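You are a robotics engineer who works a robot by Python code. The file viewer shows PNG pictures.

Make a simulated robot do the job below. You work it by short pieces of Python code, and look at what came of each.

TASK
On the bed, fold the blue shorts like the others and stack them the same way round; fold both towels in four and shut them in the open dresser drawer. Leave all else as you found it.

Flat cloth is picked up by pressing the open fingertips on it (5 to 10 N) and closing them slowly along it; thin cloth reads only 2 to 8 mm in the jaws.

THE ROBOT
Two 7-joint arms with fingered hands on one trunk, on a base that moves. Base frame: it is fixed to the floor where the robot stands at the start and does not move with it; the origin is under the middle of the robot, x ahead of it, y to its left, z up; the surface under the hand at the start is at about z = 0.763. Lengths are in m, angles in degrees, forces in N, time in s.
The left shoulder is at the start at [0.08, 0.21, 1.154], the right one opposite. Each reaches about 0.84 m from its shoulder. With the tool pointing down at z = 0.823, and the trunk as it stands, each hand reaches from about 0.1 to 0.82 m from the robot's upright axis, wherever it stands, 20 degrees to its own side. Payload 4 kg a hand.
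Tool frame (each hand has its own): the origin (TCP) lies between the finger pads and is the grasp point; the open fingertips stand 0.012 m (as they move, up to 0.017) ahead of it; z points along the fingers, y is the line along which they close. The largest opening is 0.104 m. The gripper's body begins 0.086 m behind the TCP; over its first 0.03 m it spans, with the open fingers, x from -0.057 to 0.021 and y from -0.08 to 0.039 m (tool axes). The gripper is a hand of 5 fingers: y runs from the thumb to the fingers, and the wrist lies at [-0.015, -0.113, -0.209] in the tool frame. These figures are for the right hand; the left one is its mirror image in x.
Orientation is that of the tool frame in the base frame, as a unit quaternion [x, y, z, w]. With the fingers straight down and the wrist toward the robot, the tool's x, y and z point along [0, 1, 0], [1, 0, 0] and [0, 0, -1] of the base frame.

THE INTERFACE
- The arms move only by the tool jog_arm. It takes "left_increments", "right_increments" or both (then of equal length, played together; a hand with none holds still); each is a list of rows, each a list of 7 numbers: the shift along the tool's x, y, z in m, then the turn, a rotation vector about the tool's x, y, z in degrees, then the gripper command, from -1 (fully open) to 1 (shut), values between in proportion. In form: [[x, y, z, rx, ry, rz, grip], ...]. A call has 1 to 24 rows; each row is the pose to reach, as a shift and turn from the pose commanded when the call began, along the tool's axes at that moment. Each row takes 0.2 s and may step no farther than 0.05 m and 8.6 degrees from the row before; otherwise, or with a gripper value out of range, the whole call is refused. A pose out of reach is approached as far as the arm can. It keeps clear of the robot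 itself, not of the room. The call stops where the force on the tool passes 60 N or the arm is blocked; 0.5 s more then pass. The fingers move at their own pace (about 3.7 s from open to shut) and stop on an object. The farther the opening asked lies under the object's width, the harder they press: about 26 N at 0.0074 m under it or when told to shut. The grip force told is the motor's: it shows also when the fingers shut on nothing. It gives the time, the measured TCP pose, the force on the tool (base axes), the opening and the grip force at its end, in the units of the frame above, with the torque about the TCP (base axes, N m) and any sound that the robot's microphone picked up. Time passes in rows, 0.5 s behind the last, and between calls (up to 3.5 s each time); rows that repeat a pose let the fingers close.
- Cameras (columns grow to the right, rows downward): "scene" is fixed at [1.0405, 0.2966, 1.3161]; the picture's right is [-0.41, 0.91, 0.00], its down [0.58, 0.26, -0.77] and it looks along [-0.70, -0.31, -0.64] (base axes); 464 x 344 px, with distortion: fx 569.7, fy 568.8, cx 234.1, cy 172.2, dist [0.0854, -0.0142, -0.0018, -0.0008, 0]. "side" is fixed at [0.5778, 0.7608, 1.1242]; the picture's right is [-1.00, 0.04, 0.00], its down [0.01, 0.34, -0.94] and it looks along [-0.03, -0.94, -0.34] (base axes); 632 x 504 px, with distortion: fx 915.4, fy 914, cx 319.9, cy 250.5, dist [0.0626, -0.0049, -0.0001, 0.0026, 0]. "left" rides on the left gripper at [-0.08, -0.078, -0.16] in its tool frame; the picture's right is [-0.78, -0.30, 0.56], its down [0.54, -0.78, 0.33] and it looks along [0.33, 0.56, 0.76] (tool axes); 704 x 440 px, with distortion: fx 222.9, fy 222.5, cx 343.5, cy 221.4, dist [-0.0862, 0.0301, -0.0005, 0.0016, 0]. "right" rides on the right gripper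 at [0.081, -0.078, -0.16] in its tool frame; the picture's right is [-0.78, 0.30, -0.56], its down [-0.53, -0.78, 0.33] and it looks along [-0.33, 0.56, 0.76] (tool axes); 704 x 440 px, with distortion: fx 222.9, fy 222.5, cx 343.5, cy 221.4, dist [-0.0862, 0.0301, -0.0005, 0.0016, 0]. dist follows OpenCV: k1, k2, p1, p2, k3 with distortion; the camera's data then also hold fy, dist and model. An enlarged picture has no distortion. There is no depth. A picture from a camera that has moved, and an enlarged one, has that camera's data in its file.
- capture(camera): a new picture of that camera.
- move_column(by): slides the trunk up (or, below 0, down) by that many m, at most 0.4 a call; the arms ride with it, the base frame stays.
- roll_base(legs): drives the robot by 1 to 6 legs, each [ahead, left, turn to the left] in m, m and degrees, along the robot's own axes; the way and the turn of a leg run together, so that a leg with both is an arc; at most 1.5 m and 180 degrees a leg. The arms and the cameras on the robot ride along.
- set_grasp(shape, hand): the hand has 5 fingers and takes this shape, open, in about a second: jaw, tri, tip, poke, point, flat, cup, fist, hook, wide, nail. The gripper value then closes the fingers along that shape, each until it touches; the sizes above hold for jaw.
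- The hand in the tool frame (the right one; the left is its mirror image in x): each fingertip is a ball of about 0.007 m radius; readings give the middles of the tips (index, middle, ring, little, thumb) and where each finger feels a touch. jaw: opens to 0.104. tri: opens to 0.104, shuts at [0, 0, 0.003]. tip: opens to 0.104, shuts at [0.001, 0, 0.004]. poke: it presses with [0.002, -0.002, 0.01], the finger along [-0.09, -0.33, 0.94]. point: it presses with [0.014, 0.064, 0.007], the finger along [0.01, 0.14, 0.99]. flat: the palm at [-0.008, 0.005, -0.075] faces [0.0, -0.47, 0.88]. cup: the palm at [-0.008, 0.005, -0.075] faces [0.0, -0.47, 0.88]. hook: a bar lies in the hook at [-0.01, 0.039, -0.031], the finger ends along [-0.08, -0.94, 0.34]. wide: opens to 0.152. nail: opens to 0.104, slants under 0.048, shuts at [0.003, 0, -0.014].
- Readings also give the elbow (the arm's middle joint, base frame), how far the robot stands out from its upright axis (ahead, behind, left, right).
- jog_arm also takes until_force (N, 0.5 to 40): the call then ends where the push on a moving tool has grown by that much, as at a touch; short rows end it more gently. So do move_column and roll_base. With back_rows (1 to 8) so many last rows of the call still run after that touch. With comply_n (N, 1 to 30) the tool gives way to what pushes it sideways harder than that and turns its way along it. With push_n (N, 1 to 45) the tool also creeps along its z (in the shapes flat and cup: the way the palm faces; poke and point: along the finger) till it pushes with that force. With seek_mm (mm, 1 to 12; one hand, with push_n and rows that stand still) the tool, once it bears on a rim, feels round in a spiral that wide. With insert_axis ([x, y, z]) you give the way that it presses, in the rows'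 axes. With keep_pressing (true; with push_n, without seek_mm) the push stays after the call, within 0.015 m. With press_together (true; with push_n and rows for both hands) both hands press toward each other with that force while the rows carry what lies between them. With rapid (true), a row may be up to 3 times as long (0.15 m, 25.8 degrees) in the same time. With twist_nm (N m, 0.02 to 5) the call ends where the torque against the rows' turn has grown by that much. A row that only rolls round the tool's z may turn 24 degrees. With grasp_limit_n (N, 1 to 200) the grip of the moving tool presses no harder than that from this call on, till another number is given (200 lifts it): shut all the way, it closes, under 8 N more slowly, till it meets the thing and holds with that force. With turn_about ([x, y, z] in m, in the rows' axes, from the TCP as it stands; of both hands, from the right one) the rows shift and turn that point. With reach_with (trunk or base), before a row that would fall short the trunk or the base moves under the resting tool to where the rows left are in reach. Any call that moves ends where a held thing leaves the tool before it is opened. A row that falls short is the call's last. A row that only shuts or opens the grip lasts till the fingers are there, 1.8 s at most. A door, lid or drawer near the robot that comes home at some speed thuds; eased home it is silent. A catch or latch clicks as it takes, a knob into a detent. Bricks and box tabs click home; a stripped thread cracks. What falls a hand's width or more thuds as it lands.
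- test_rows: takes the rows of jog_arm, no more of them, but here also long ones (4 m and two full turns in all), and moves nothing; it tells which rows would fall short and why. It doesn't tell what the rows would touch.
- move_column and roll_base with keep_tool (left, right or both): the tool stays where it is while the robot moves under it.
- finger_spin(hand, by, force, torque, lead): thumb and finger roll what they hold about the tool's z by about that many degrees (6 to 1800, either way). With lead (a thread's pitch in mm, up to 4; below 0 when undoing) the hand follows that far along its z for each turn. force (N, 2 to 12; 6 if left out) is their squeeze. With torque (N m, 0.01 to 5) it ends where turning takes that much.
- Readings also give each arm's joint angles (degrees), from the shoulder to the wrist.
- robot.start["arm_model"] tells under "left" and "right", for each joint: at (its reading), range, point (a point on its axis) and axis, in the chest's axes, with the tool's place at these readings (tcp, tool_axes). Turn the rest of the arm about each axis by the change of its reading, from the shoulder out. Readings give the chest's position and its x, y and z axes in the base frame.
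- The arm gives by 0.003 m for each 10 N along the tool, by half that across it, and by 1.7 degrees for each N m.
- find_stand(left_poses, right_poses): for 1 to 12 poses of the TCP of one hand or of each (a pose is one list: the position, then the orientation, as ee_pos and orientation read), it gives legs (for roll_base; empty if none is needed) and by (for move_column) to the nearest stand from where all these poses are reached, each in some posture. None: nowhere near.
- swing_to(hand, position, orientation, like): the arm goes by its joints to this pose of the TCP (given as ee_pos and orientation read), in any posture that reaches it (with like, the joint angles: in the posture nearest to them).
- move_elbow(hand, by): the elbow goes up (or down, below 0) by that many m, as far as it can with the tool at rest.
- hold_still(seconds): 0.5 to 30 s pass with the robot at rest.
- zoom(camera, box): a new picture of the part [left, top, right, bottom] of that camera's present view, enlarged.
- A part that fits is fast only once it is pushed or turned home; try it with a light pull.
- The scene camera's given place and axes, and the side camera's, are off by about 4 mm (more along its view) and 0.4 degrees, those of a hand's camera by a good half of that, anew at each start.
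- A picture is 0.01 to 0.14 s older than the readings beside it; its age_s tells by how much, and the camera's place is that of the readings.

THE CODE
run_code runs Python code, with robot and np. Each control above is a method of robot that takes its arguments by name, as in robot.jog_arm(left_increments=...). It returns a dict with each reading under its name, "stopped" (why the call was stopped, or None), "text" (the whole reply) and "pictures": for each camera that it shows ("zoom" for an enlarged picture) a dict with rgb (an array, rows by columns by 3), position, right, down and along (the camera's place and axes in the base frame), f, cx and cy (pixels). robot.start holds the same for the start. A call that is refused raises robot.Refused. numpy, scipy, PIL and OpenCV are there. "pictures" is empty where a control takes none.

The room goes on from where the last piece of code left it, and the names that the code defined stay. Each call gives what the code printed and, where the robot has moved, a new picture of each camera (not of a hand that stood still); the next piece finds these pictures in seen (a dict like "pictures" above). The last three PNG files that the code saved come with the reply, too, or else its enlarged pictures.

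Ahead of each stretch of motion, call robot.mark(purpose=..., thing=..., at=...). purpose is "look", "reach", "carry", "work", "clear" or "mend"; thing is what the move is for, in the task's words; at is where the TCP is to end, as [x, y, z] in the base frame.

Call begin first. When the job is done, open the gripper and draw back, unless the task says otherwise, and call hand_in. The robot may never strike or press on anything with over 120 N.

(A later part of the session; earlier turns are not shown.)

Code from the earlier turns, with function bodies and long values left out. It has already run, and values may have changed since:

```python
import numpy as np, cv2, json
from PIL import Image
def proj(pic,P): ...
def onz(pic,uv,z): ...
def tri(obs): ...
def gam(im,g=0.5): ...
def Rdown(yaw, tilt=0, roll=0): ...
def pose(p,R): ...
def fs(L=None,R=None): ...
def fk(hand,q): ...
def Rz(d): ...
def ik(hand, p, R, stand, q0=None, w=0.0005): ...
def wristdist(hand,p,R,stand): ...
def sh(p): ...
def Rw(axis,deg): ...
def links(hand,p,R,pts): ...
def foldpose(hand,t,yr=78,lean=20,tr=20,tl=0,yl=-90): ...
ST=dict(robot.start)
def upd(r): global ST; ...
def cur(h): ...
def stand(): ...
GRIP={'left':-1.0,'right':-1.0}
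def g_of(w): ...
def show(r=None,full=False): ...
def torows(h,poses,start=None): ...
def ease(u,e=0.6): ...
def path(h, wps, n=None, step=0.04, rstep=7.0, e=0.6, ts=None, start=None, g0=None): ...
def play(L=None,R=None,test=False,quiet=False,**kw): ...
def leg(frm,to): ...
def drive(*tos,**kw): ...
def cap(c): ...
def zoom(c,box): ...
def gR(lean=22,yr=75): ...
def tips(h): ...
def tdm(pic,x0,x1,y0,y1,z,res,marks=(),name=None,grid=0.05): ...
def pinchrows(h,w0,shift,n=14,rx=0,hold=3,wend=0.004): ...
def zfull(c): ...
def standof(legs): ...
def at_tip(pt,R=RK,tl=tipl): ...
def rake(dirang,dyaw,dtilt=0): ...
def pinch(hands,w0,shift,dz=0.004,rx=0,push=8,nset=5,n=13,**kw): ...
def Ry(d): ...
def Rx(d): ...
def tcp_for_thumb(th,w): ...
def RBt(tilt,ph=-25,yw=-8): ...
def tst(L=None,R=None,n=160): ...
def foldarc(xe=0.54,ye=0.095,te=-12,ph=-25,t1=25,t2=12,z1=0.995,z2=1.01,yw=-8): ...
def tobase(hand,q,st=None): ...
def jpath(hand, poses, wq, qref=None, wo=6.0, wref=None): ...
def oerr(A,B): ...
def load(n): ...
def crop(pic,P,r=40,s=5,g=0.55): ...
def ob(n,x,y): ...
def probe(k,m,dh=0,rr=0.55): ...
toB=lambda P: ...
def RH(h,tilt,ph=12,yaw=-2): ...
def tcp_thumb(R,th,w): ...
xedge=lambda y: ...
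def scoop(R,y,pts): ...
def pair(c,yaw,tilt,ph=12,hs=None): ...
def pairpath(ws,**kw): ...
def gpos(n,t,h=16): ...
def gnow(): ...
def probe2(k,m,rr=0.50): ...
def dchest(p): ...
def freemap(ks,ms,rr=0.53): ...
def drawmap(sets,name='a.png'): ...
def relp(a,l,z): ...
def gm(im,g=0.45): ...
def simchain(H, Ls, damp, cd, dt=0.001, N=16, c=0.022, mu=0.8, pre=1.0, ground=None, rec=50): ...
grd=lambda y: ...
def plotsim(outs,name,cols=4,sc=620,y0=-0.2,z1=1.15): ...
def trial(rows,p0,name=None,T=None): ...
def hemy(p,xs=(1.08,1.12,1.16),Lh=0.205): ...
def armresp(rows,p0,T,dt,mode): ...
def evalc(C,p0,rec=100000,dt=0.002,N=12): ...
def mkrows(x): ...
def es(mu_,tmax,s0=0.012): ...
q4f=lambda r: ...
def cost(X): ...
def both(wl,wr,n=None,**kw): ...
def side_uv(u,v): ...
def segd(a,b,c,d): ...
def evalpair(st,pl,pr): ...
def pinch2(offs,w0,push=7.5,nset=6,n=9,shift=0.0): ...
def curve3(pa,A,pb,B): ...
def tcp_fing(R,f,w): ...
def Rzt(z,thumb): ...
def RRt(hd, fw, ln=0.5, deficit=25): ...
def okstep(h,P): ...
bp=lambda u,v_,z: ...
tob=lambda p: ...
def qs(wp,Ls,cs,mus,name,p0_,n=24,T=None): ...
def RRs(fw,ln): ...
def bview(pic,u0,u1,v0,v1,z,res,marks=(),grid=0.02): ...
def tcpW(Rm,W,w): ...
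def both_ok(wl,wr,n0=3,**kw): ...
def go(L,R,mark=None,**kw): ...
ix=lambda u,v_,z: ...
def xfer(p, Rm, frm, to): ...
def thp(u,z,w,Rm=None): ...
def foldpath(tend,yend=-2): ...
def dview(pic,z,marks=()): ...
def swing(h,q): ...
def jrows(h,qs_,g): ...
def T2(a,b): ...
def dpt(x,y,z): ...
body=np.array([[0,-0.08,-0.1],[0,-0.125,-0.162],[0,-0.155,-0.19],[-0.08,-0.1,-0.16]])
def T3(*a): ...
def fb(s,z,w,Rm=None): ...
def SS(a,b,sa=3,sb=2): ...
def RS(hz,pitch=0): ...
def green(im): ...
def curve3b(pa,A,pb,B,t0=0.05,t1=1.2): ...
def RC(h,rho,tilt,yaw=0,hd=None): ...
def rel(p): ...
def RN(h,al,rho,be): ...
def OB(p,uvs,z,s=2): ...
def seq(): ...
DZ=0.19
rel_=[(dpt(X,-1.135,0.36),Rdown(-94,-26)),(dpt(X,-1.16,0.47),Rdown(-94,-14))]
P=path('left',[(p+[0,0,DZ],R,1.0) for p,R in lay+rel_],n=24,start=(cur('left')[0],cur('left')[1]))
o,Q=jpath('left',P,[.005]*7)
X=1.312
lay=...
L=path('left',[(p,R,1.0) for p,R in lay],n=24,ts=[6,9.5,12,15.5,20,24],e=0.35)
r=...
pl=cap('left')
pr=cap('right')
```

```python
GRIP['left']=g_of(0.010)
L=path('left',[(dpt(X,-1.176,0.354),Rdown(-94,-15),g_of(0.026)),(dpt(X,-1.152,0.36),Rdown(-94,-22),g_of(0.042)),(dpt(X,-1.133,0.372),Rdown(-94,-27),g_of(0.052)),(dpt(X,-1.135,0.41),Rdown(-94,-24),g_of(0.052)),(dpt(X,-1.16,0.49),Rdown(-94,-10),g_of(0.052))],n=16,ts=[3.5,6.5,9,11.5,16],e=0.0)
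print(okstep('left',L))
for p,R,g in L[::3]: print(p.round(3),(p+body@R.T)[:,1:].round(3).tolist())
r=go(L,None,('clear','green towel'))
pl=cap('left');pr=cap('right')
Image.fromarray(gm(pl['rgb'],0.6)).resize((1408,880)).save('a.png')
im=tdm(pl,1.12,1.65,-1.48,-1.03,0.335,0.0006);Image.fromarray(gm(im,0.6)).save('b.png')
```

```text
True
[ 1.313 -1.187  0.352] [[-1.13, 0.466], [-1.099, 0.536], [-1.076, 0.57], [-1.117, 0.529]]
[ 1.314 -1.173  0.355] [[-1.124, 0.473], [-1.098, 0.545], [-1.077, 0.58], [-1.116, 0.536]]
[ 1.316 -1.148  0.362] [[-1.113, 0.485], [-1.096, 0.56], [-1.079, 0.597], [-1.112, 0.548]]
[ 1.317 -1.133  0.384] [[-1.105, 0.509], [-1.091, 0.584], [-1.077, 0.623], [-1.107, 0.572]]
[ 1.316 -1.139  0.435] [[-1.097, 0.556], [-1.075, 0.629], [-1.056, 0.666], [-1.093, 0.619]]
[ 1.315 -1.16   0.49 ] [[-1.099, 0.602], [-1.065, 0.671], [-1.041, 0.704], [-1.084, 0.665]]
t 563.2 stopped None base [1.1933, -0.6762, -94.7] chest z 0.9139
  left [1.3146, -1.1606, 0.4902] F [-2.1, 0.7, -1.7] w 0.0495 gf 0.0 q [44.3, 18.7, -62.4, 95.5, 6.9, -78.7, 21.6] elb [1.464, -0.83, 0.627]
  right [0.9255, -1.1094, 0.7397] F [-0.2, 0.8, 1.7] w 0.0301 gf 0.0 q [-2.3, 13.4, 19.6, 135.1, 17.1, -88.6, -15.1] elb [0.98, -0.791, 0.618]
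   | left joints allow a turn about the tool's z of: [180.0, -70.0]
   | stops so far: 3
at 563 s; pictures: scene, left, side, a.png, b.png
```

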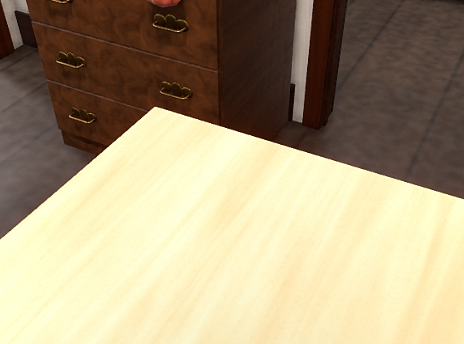

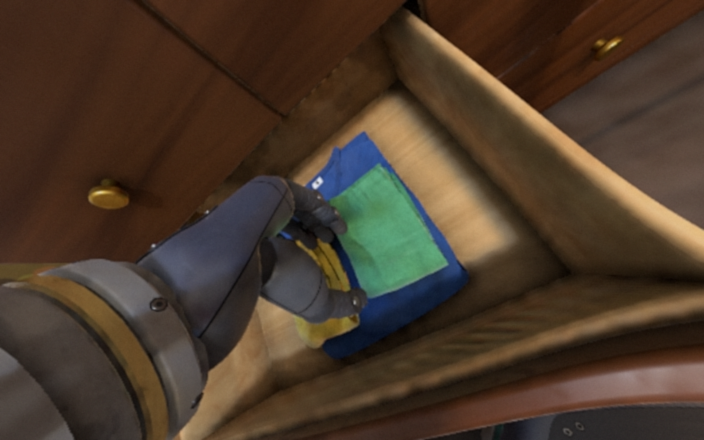

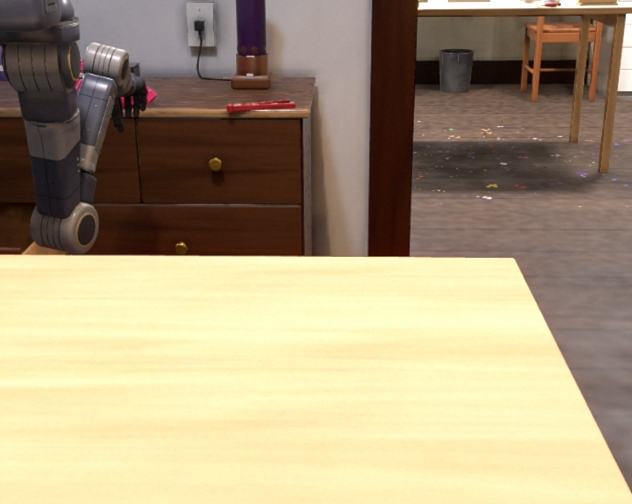

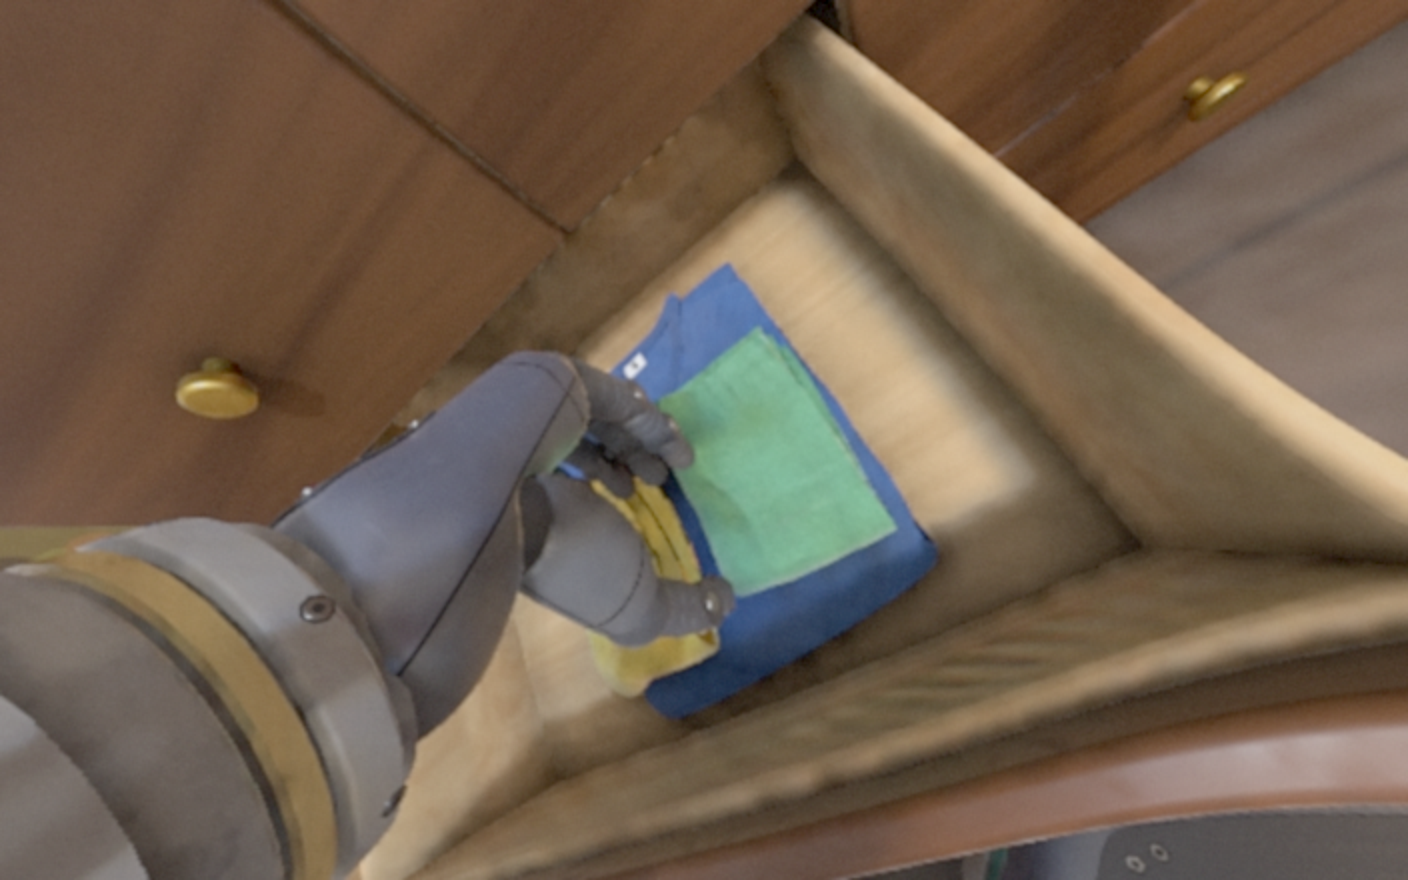

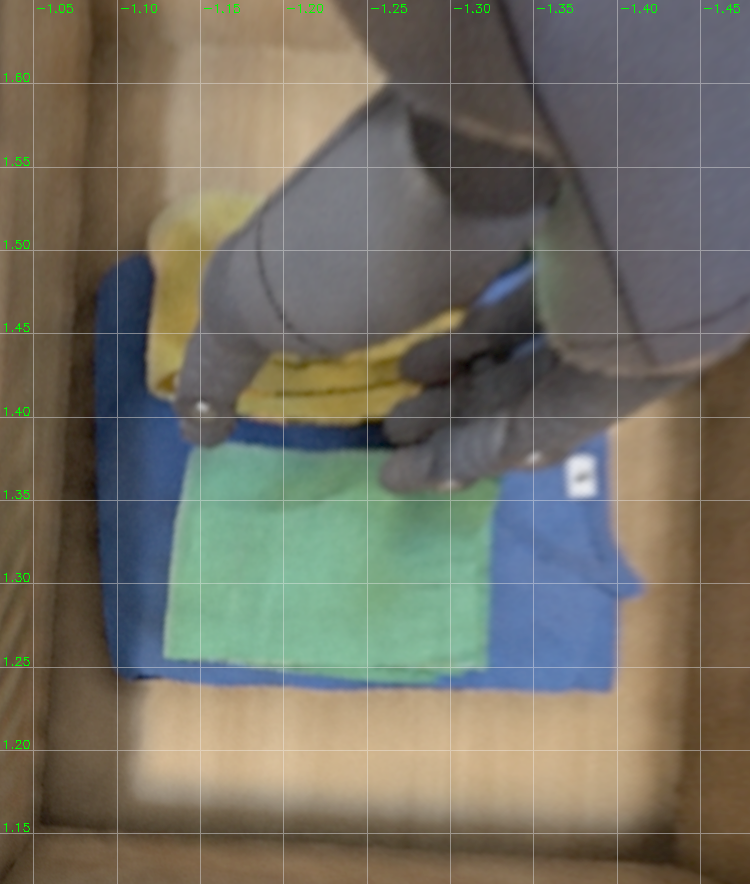

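```python
print('front top outer',onz(pl,np.array([[900,858],[1100,812],[1300,790],[1400,790]])/2,0.49).round(3).tolist())
print('front top inner',onz(pl,np.array([[700,860],[900,790],[1100,735],[1400,688]])/2,0.492).round(3).tolist())
print('upper bottom edge',onz(pl,np.array([[565,233],[700,110],[810,10],[430,390]])/2,0.505).round(3).tolist())
print(proj(pl,[[1.4827,-1.344,0.595],[1.297,-1.346,0.506]])*2)
HDp=-94.1;inw=Rz(HDp)@np.array([1.,0,0]);F0=np.array([1.385,-1.041,0.445])
def pp(s,z=None): p=F0+inw*s;p[2]=p[2] if z is None else z;return p
for t0,t1 in ((32,45),(40,45)):
    W=[(np.array([1.345,-1.10,0.555]),Rdown(HDp,5),g_of(0.03)),(pp(-0.045,0.535),Rdown(HDp,t0-12),g_of(0.012)),(pp(-0.05,0.46),Rdown(HDp,t0-2),g_of(0.004)),(pp(-0.015),Rdown(HDp,t0),g_of(0.004)),(pp(0.15),Rdown(HDp,(t0+t1)/2),None),(pp(0.30),Rdown(HDp,t1),None)]
    P=path('left',W,n=24);print(tst(P,None,300));o,Q=jpath('left',P,[.005]*7);print(Q.round(0)[::2].astype(int).tolist())
    print([tobase('left',q)[0].round(2).tolist() for q in Q[8:12]],[ (Rz(stand()[2])@fk('left',q)[2][3]+[stand()[0],stand()[1],stand()[3]]).round(2).tolist() for q in Q[8:12]])
```

```text
front top outer [[1.305, -1.032, 0.49], [1.247, -1.029, 0.49], [1.209, -1.026, 0.49], [1.197, -1.025, 0.49]]
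front top inner [[1.377, -1.049, 0.492], [1.293, -1.049, 0.492], [1.235, -1.044, 0.492], [1.182, -1.039, 0.492]]
upper bottom edge [[1.296, -1.346, 0.505], [1.198, -1.334, 0.505], [1.135, -1.327, 0.505], [1.439, -1.343, 0.505]]
[[235.51918959 392.77551049]
 [562.68515718 233.86851768]]
left hand would fall short: row 20, 21, 22, 23, 24 (row 20: joint 1 at its end (1 is at the shoulder); short by 0.005 m and 0.0 degrees; another posture of the arm reaches the last pose; with reach_with the robot looks for a place from which the rows are in reach)
[[47, 16, -63, 100, 5, -79, 19], [55, 5, -62, 111, -1, -79, 9], [54, -16, -48, 122, -5, -70, -11], [44, -38, -21, 131, 13, -52, -35], [24, -52, 2, 128, 48, -29, -57], [-23, -52, 6, 106, 59, 19, -45], [-26, -40, 12, 98, 59, 17, -44], [-29, -28, 19, 91, 58, 12, -45], [-41, -17, 32, 82, 52, 10, -40], [-72, -10, 65, 73, 38, 10, -27], [-32, 7, 45, 62, -40, 15, 32], [-23, 15, 41, 54, -49, 20, 34]]
[[1.39, -0.99, 0.53], [1.39, -0.99, 0.5], [1.39, -0.99, 0.46], [1.39, -1.02, 0.45]] [[1.31, -0.54, 0.74], [1.39, -0.52, 0.75], [1.51, -0.55, 0.75], [1.51, -0.57, 0.72]]
every row is in reach
[[47, 16, -63, 100, 5, -79, 19], [55, 4, -62, 111, -2, -79, 8], [54, -17, -47, 123, -5, -69, -12], [41, -39, -18, 130, 17, -47, -37], [8, -55, 5, 125, 62, -13, -62], [-28, -53, 5, 102, 50, 31, -34], [-32, -41, 10, 92, 49, 31, -31], [-36, -30, 19, 87, 48, 23, -32], [-45, -19, 33, 80, 42, 17, -28], [-68, -9, 61, 71, 27, 14, -17], [-36, 8, 49, 62, -39, 17, 30], [-25, 15, 44, 54, -50, 20, 34]]
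[[1.39, -0.99, 0.54], [1.39, -0.99, 0.51], [1.39, -0.99, 0.47], [1.39, -1.01, 0.45]] [[1.38, -0.51, 0.76], [1.49, -0.53, 0.77], [1.53, -0.56, 0.75], [1.53, -0.58, 0.72]]
at 563 s; pictures: scene, side
```

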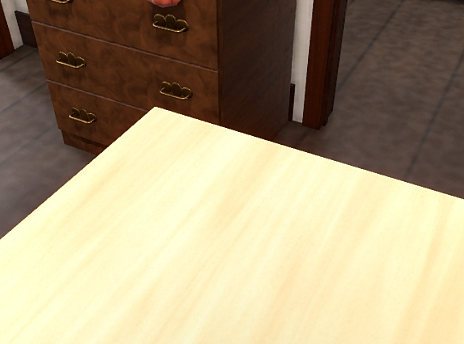

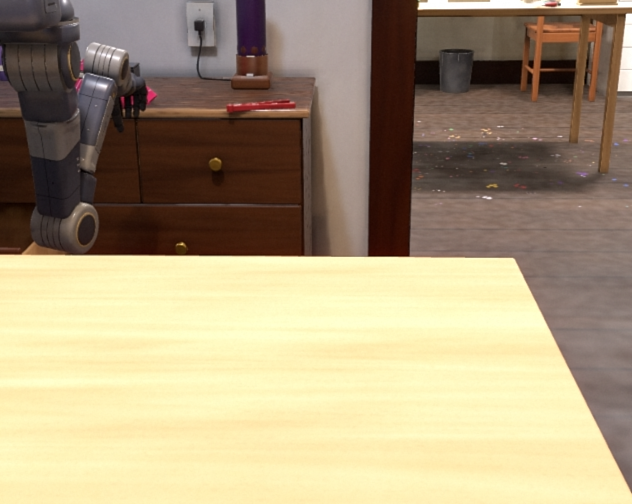

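```python
F0=np.array([1.322,-1.034,0.415])
for t0,t1 in ((8,18),(12,20)):
    W=[(np.array([1.32,-1.10,0.545]),Rdown(HDp,-6),g_of(0.035)),(pp(-0.05,0.535),Rdown(HDp,t0-10),g_of(0.018)),(pp(-0.065,0.46),Rdown(HDp,t0-4),g_of(0.004)),(pp(-0.045),Rdown(HDp,t0),g_of(0.004)),(pp(0.12),Rdown(HDp,(t0+t1)/2),None),(pp(0.29),Rdown(HDp,t1),None)]
    P=path('left',W,n=24);print(tst(P,None,300));o,Q=jpath('left',P,[.005]*7);print(Q.round(0)[::2].astype(int).tolist())
    print([ (Rz(stand()[2])@fk('left',q)[2][3]+[stand()[0],stand()[1],stand()[3]]).round(2).tolist() for q in Q[6:14]])
# the closed hand's profile, from the side camera's picture taken while it held the packet
print(ST['stands out'])
```

```text
every row is in reach
[[46, 17, -63, 99, 6, -81, 21], [50, 12, -64, 109, 2, -85, 17], [53, -5, -59, 119, -7, -84, 4], [43, -30, -40, 130, -13, -72, -12], [34, -46, -26, 132, -8, -54, -18], [26, -47, -15, 115, 2, -28, -20], [27, -38, -18, 106, 3, -24, -19], [36, -24, -29, 98, -2, -29, -12], [41, -10, -41, 88, -9, -30, 3], [35, 4, -46, 78, -13, -30, 20], [28, 15, -45, 68, -15, -29, 31], [22, 22, -43, 60, -15, -26, 37]]
[[1.3, -0.63, 0.66], [1.29, -0.59, 0.7], [1.29, -0.57, 0.72], [1.3, -0.55, 0.73], [1.32, -0.55, 0.72], [1.33, -0.57, 0.71], [1.32, -0.59, 0.69], [1.32, -0.61, 0.67]]
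every row is in reach
[[46, 17, -63, 99, 6, -81, 21], [50, 12, -64, 109, 2, -85, 17], [53, -6, -58, 119, -8, -84, 3], [42, -33, -38, 130, -12, -67, -13], [31, -49, -23, 132, -5, -46, -19], [21, -48, -13, 114, 5, -21, -20], [23, -39, -15, 105, 5, -18, -19], [33, -26, -26, 97, 0, -23, -14], [40, -12, -39, 88, -8, -25, 1], [36, 3, -45, 78, -15, -26, 21], [28, 13, -44, 68, -18, -26, 34], [22, 21, -43, 60, -20, -24, 40]]
[[1.3, -0.62, 0.67], [1.29, -0.58, 0.71], [1.3, -0.55, 0.73], [1.31, -0.54, 0.74], [1.33, -0.54, 0.73], [1.34, -0.56, 0.71], [1.34, -0.58, 0.69], [1.33, -0.61, 0.67]]
[0.54, 0.27, 0.35, 0.31]
at 563 s; pictures: scene, side
```

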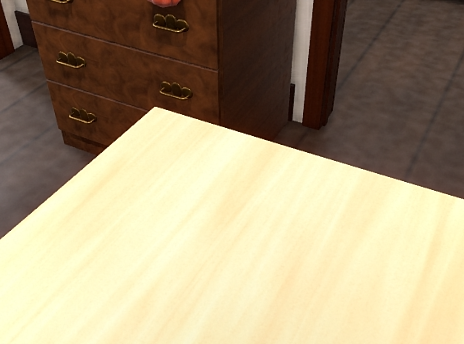

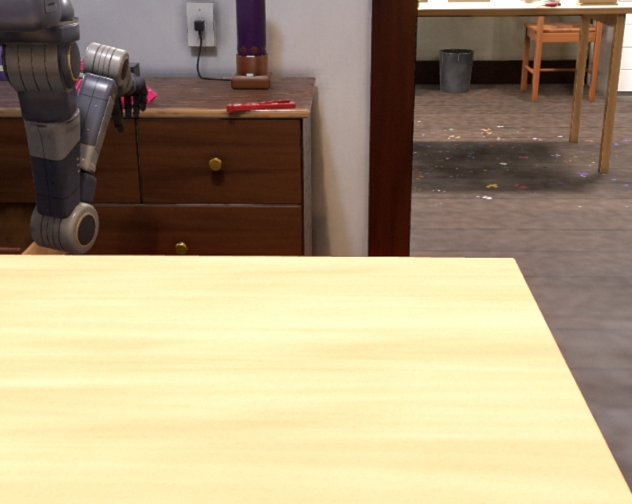

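```python
F0=np.array([1.322,-1.034,0.422])
W=[(np.array([1.32,-1.10,0.548]),Rdown(HDp,-6),g_of(0.032)),(pp(-0.05,0.54),Rdown(HDp,-2),g_of(0.014)),(pp(-0.074,0.475),Rdown(HDp,4),g_of(0.003)),(pp(-0.058),Rdown(HDp,8),g_of(0.003))]
L=path('left',W,n=13,ts=[3.5,7,10,13],e=0.3);print(okstep('left',L))
r=go(L,None,('reach','dresser drawer'))
if r and not r['stopped']:
    L=path('left',[(pp(0.10),Rdown(HDp,13),None),(pp(0.25),Rdown(HDp,18),None)],n=19,e=0.85)
    print(okstep('left',L),[round(float((p-F0)@inw),3) for p,_,_ in L])
    r=go(L,None,('work','dresser drawer',pp(0.277)))
pl=cap('left');pr=cap('right')
Image.fromarray(gm(pl['rgb'],0.6)).resize((1408,880)).save('a.png');Image.fromarray(gm(pr['rgb'],0.6)).resize((1408,880)).save('b.png')
```

```text
True
t 566.8 stopped None base [1.1933, -0.6762, -94.7] chest z 0.9133
  left [1.3272, -0.9753, 0.4217] F [1.1, 0.8, -0.9] w 0.0034 gf 0.1 q [14.8, -44.6, -11.8, 110.5, -4.6, -21.9, -5.8] elb [1.359, -0.552, 0.714]
  right [0.9253, -1.1093, 0.7398] F [-1.0, 0.9, -0.1] w 0.0301 gf 0.0 q [-2.3, 13.6, 19.5, 135.0, 17.0, -88.8, -15.1] elb [0.98, -0.792, 0.617]
   | left joints allow a turn about the tool's z of: [150.0, 0.0]
   | stops so far: 3
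True [-0.055, -0.047, -0.036, -0.021, -0.004, 0.015, 0.037, 0.06, 0.083, 0.108, 0.131, 0.154, 0.176, 0.195, 0.213, 0.227, 0.238, 0.246, 0.25]
t 571.1 stopped None base [1.1933, -0.6761, -94.7] chest z 0.9138
  left [1.3059, -1.2789, 0.4178] F [4.3, 13.3, -2.9] w 0.0032 gf 0.1 q [20.1, 13.3, -33.9, 68.3, -15.5, -27.1, 28.6] elb [1.419, -0.822, 0.618]
  right [0.9256, -1.1091, 0.7399] F [-0.8, 1.1, 0.0] w 0.0301 gf 0.1 q [-2.3, 13.4, 19.6, 135.1, 17.1, -88.7, -15.1] elb [0.98, -0.791, 0.618]
   | left_touch: [-, [0.0104, 0.0464, -0.028], -, -, -]
   | left joints allow a turn about the tool's z of: [0.0, -130.0]
   | stops so far: 3
at 571 s; pictures: scene, left, side, a.png, b.png
```

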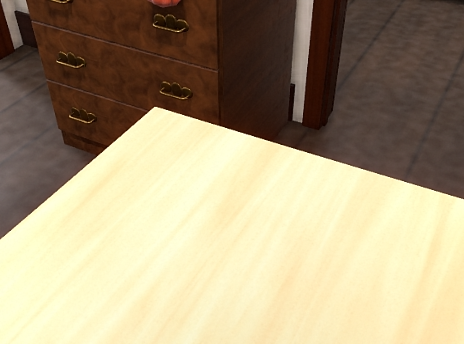

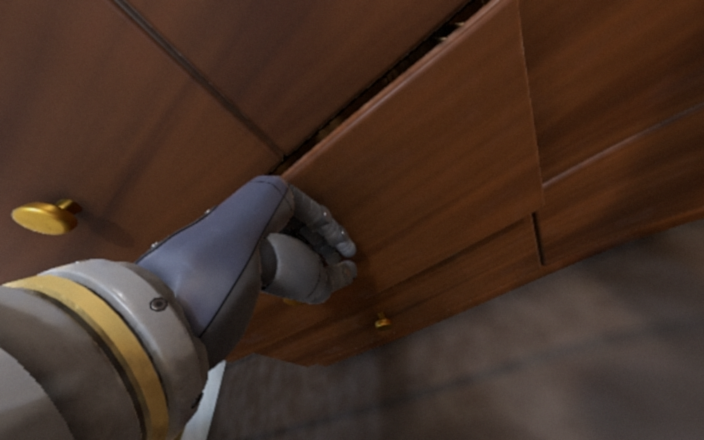

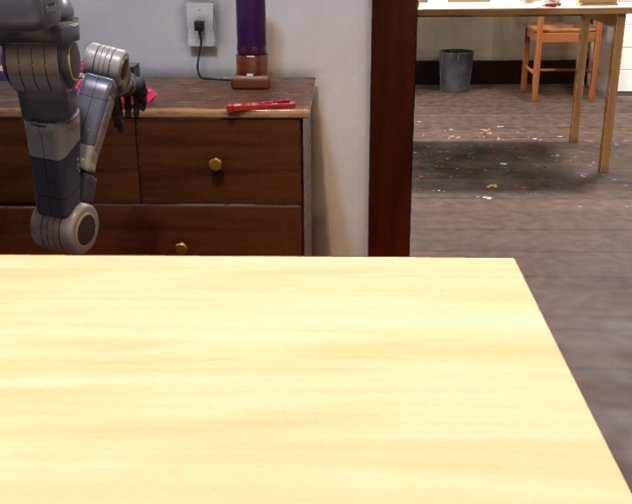

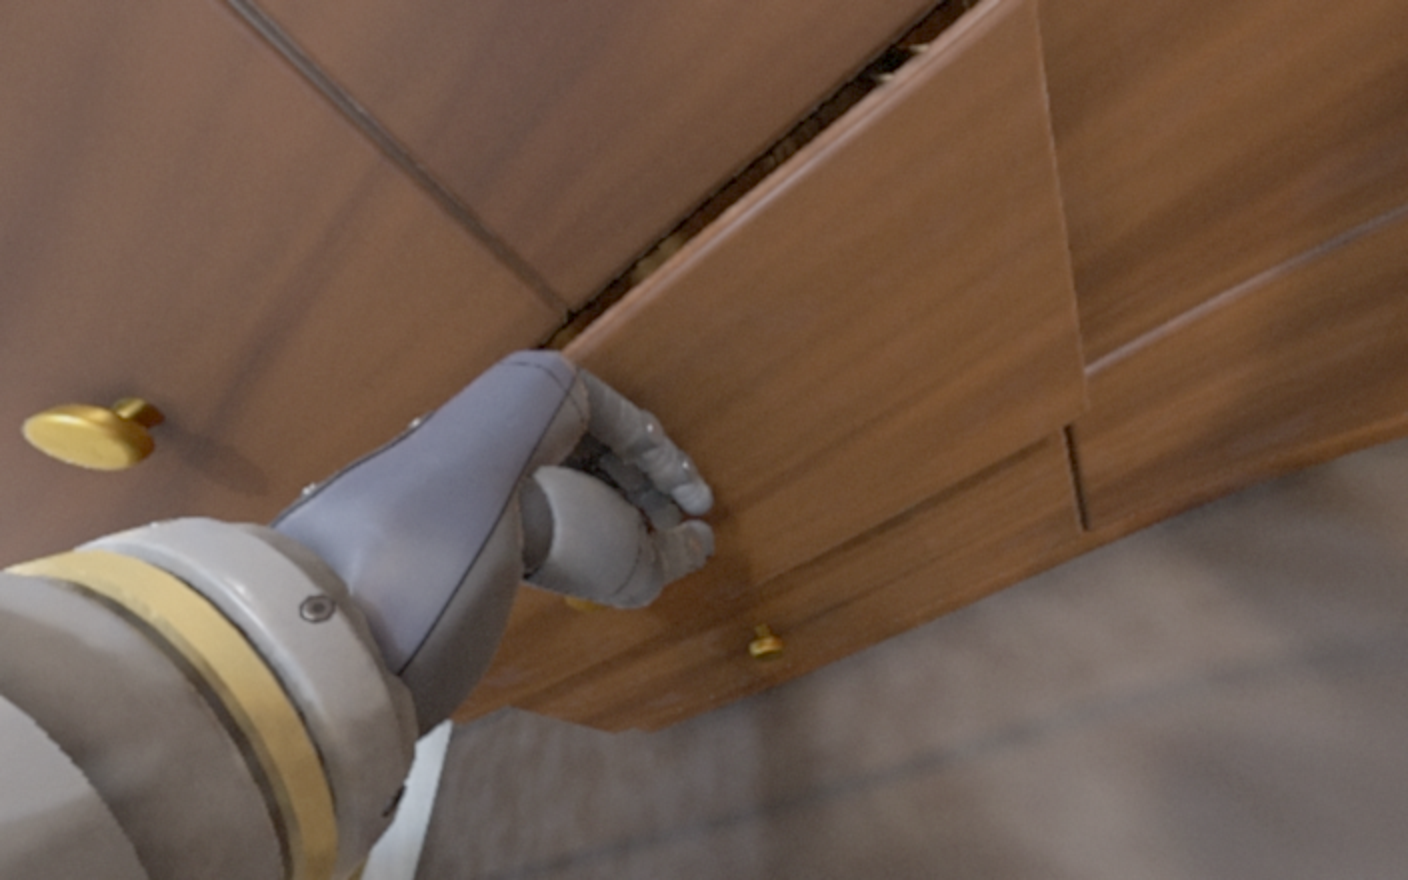

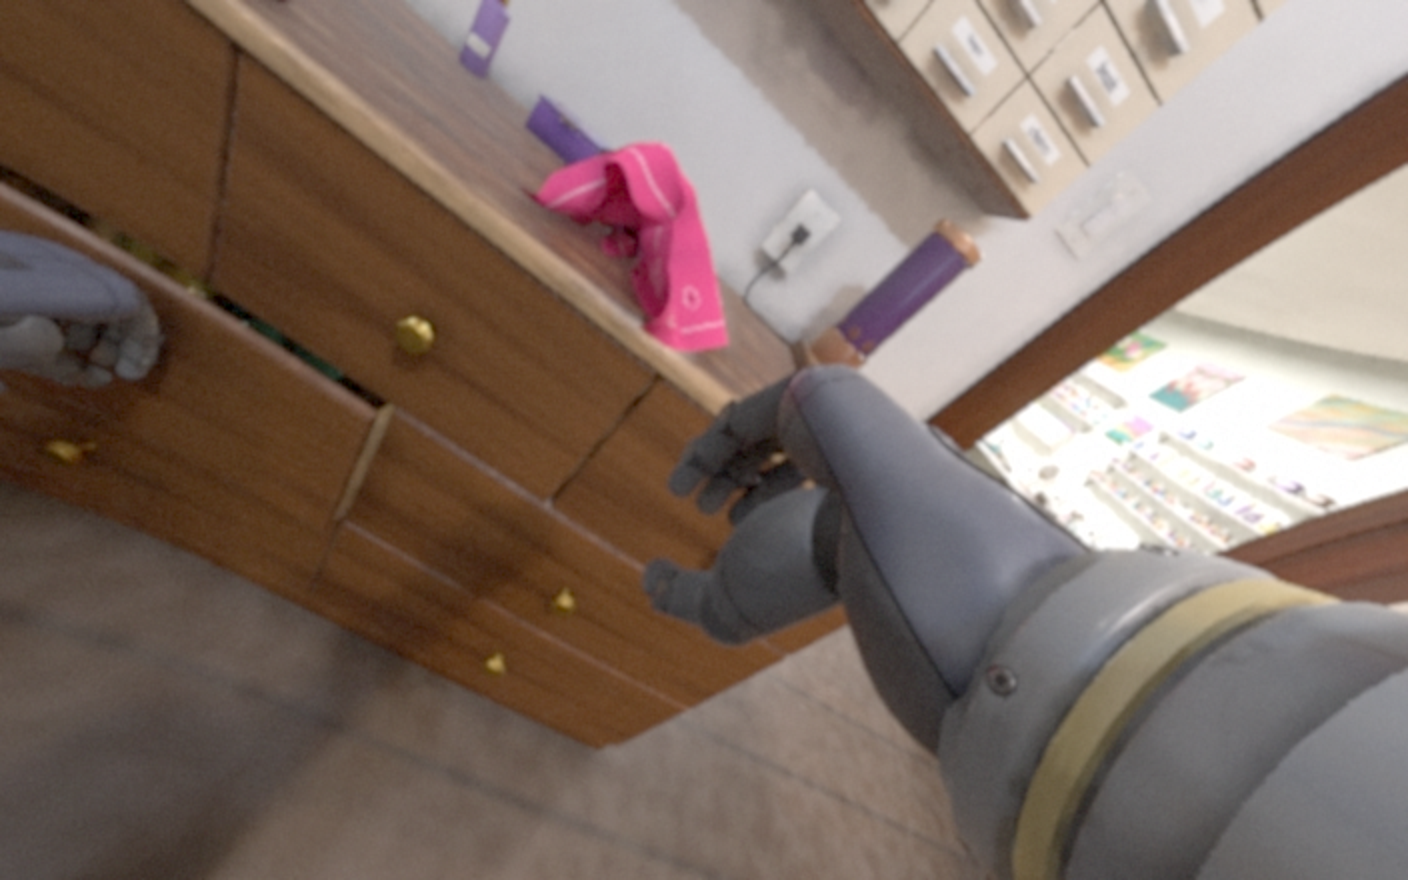

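```python
d=cur('left')[1].T@inw
rows=[[*map(float,d*0.004*i),0,0,0,GRIP['left']] for i in range(1,13)]
r=upd(robot.jog_arm(left_increments=rows,until_force=11));show(r)
print('s',(cur('left')[0]-F0)@inw)
pl=cap('left');pr=cap('right')
zr=zoom('right',[0,60,330,320])
Image.fromarray(gm(pl['rgb'],0.6)).resize((1408,880)).save('a.png');Image.fromarray(gm(zr['rgb'],0.6)).resize((1408,884)).save('b.png')
```

```text
t 573.5 stopped stopped in row 10 (left hand): the force on the tool changed by as much as was asked; the commanded pose now lies on the row's line, as far along as the tool got base [1.1932, -0.6762, -94.7] chest z 0.9138
  left [1.304, -1.3048, 0.4166] F [1.7, 12.0, 0.6] w 0.0041 gf 0.0 q [16.3, 18.3, -32.2, 61.9, -17.7, -25.4, 33.7] elb [1.421, -0.848, 0.624]
  right [0.9253, -1.1091, 0.7399] F [-0.4, 1.2, 0.5] w 0.0301 gf 0.1 q [-2.3, 13.4, 19.6, 135.1, 17.0, -88.6, -15.1] elb [0.98, -0.791, 0.618]
   | left_touch: [-, [0.0103, 0.0476, -0.0279], -, -, -]
   | left joints allow a turn about the tool's z of: [110.0, -110.0]
   | heard: thud
   | stops so far: 3
   | stopped in row 10 (left hand): the force on the tool changed by as much as was asked; the commanded pose now lies on the row's line, as far along as the tool got
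s 0.27139391801568785
at 573 s; pictures: scene, left, side, a.png, b.png
```

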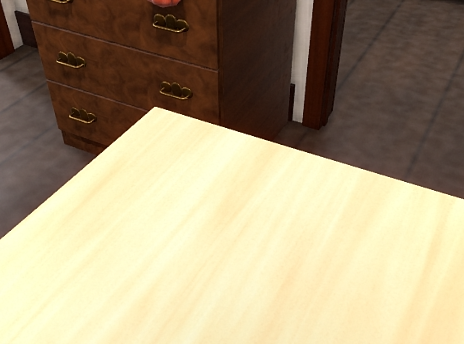

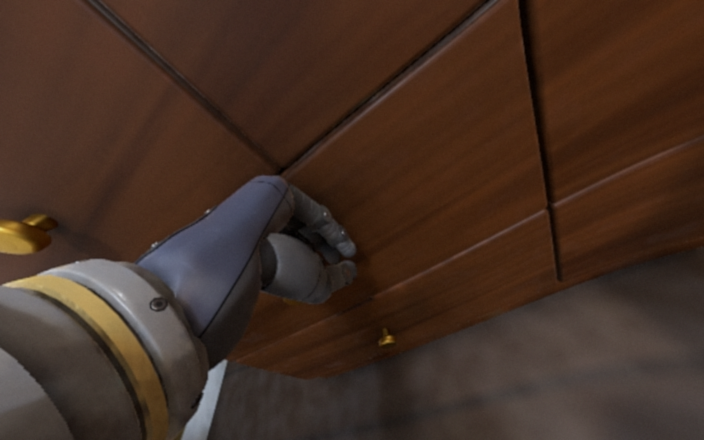

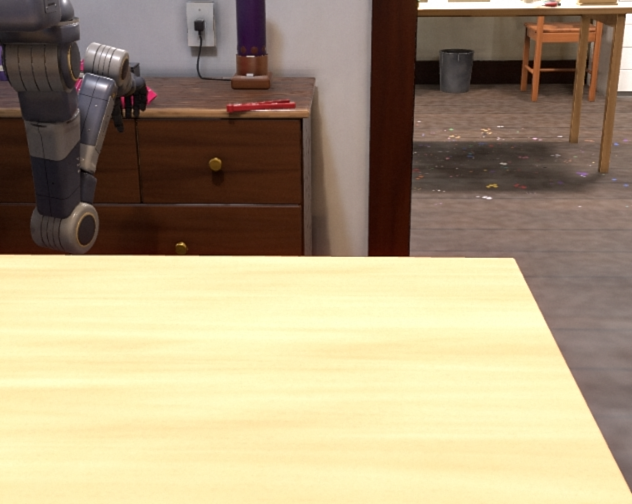

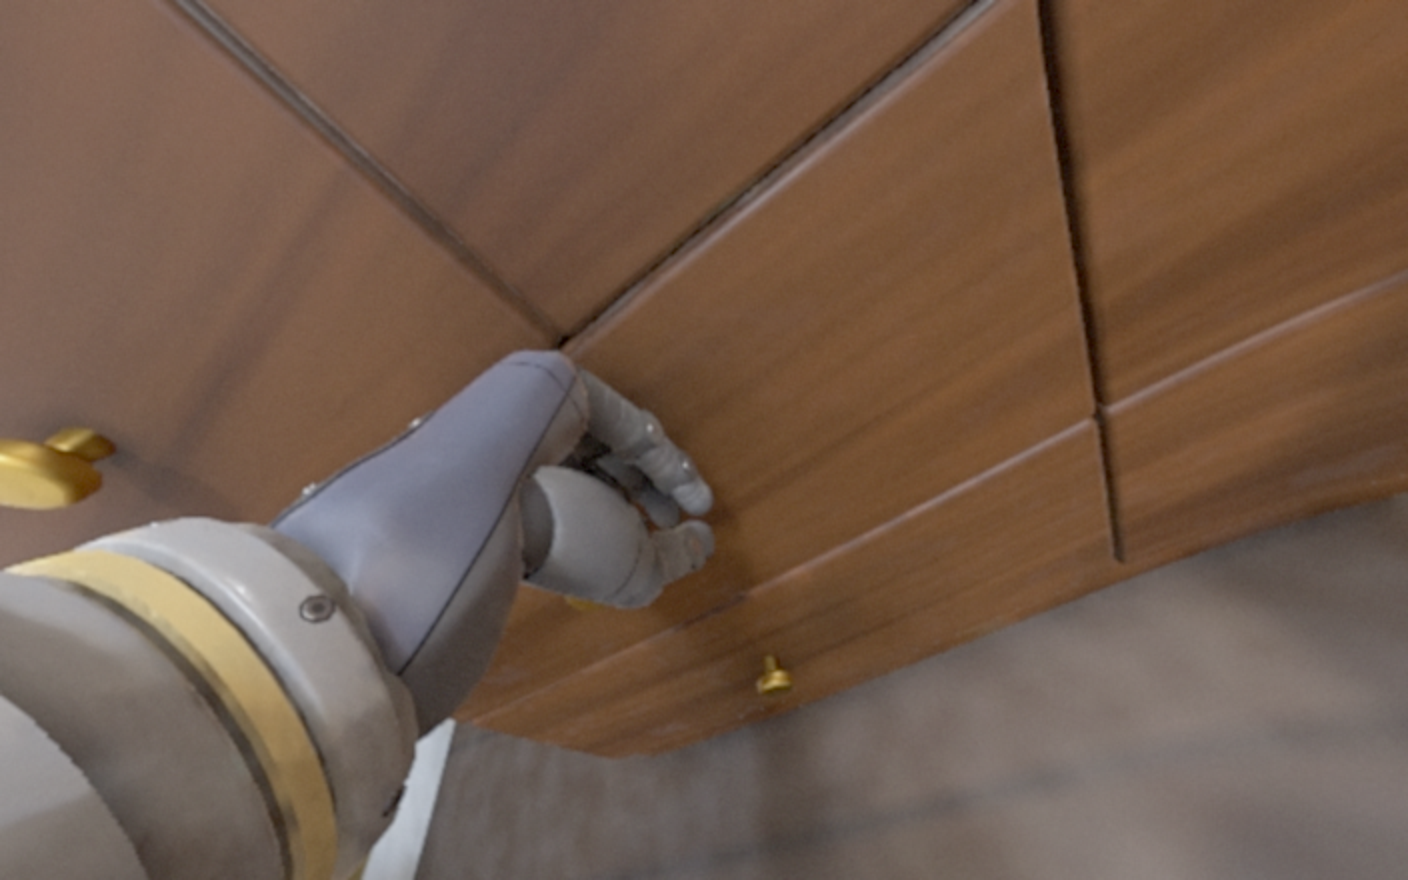

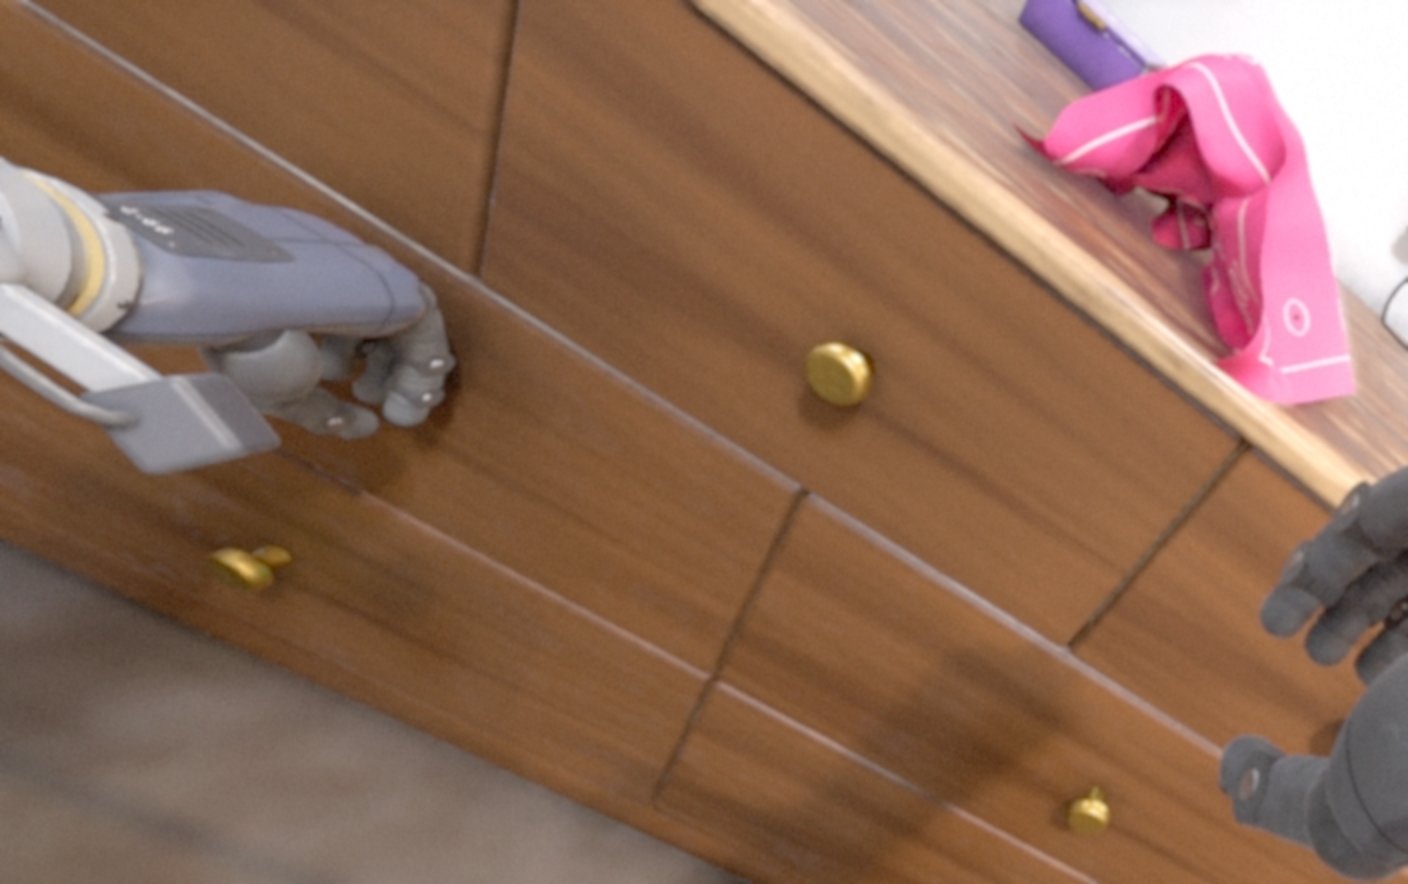

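```python
p,Rm=cur('left');hd=stand()[2]
wl=[(p-inw*0.075+[0,0,0.015],Rdown(HDp,18),g_of(0.022)),(relp(0.49,0.17,0.58),Rdown(hd,20),g_of(0.06)),(relp(0.46,0.2,0.75),Rdown(hd,25),-1.0)]
pr_,Rr_=cur('right')
wr=[(pr_,Rr_,g_of(0.045)),(pr_,Rr_,g_of(0.072)),(pr_,Rr_,-1.0)]
L,R=both_ok(wl,wr,18,ts=[1,2.2,3.5],e=0.3)
r=go(L,R,('clear','dresser drawer'))
pl=cap('left');pr=cap('right')
Image.fromarray(gm(pl['rgb'],0.6)).resize((1408,880)).save('a.png');Image.fromarray(gm(pr['rgb'],0.6)).resize((1408,880)).save('b.png')
```

```text
t 578.2 stopped None base [1.1933, -0.6762, -94.7] chest z 0.914
  left [1.3552, -1.1578, 0.7533] F [2.0, 0.3, -0.9] w 0.0938 gf 0.1 q [28.0, 20.0, -27.5, 134.4, 6.5, -90.1, 7.1] elb [1.437, -0.849, 0.626]
  right [0.9263, -1.1097, 0.7402] F [-0.3, 1.5, -0.1] w 0.103 gf 0.0 q [-2.5, 13.5, 19.4, 135.1, 16.8, -88.7, -15.0] elb [0.98, -0.791, 0.618]
   | left joints allow a turn about the tool's z of: [240.0, -230.0]
   | right joints allow a turn about the tool's z of: [250.0, -230.0]
   | stops so far: 3
at 579 s; pictures: scene, right, left, side, a.png, b.png
```

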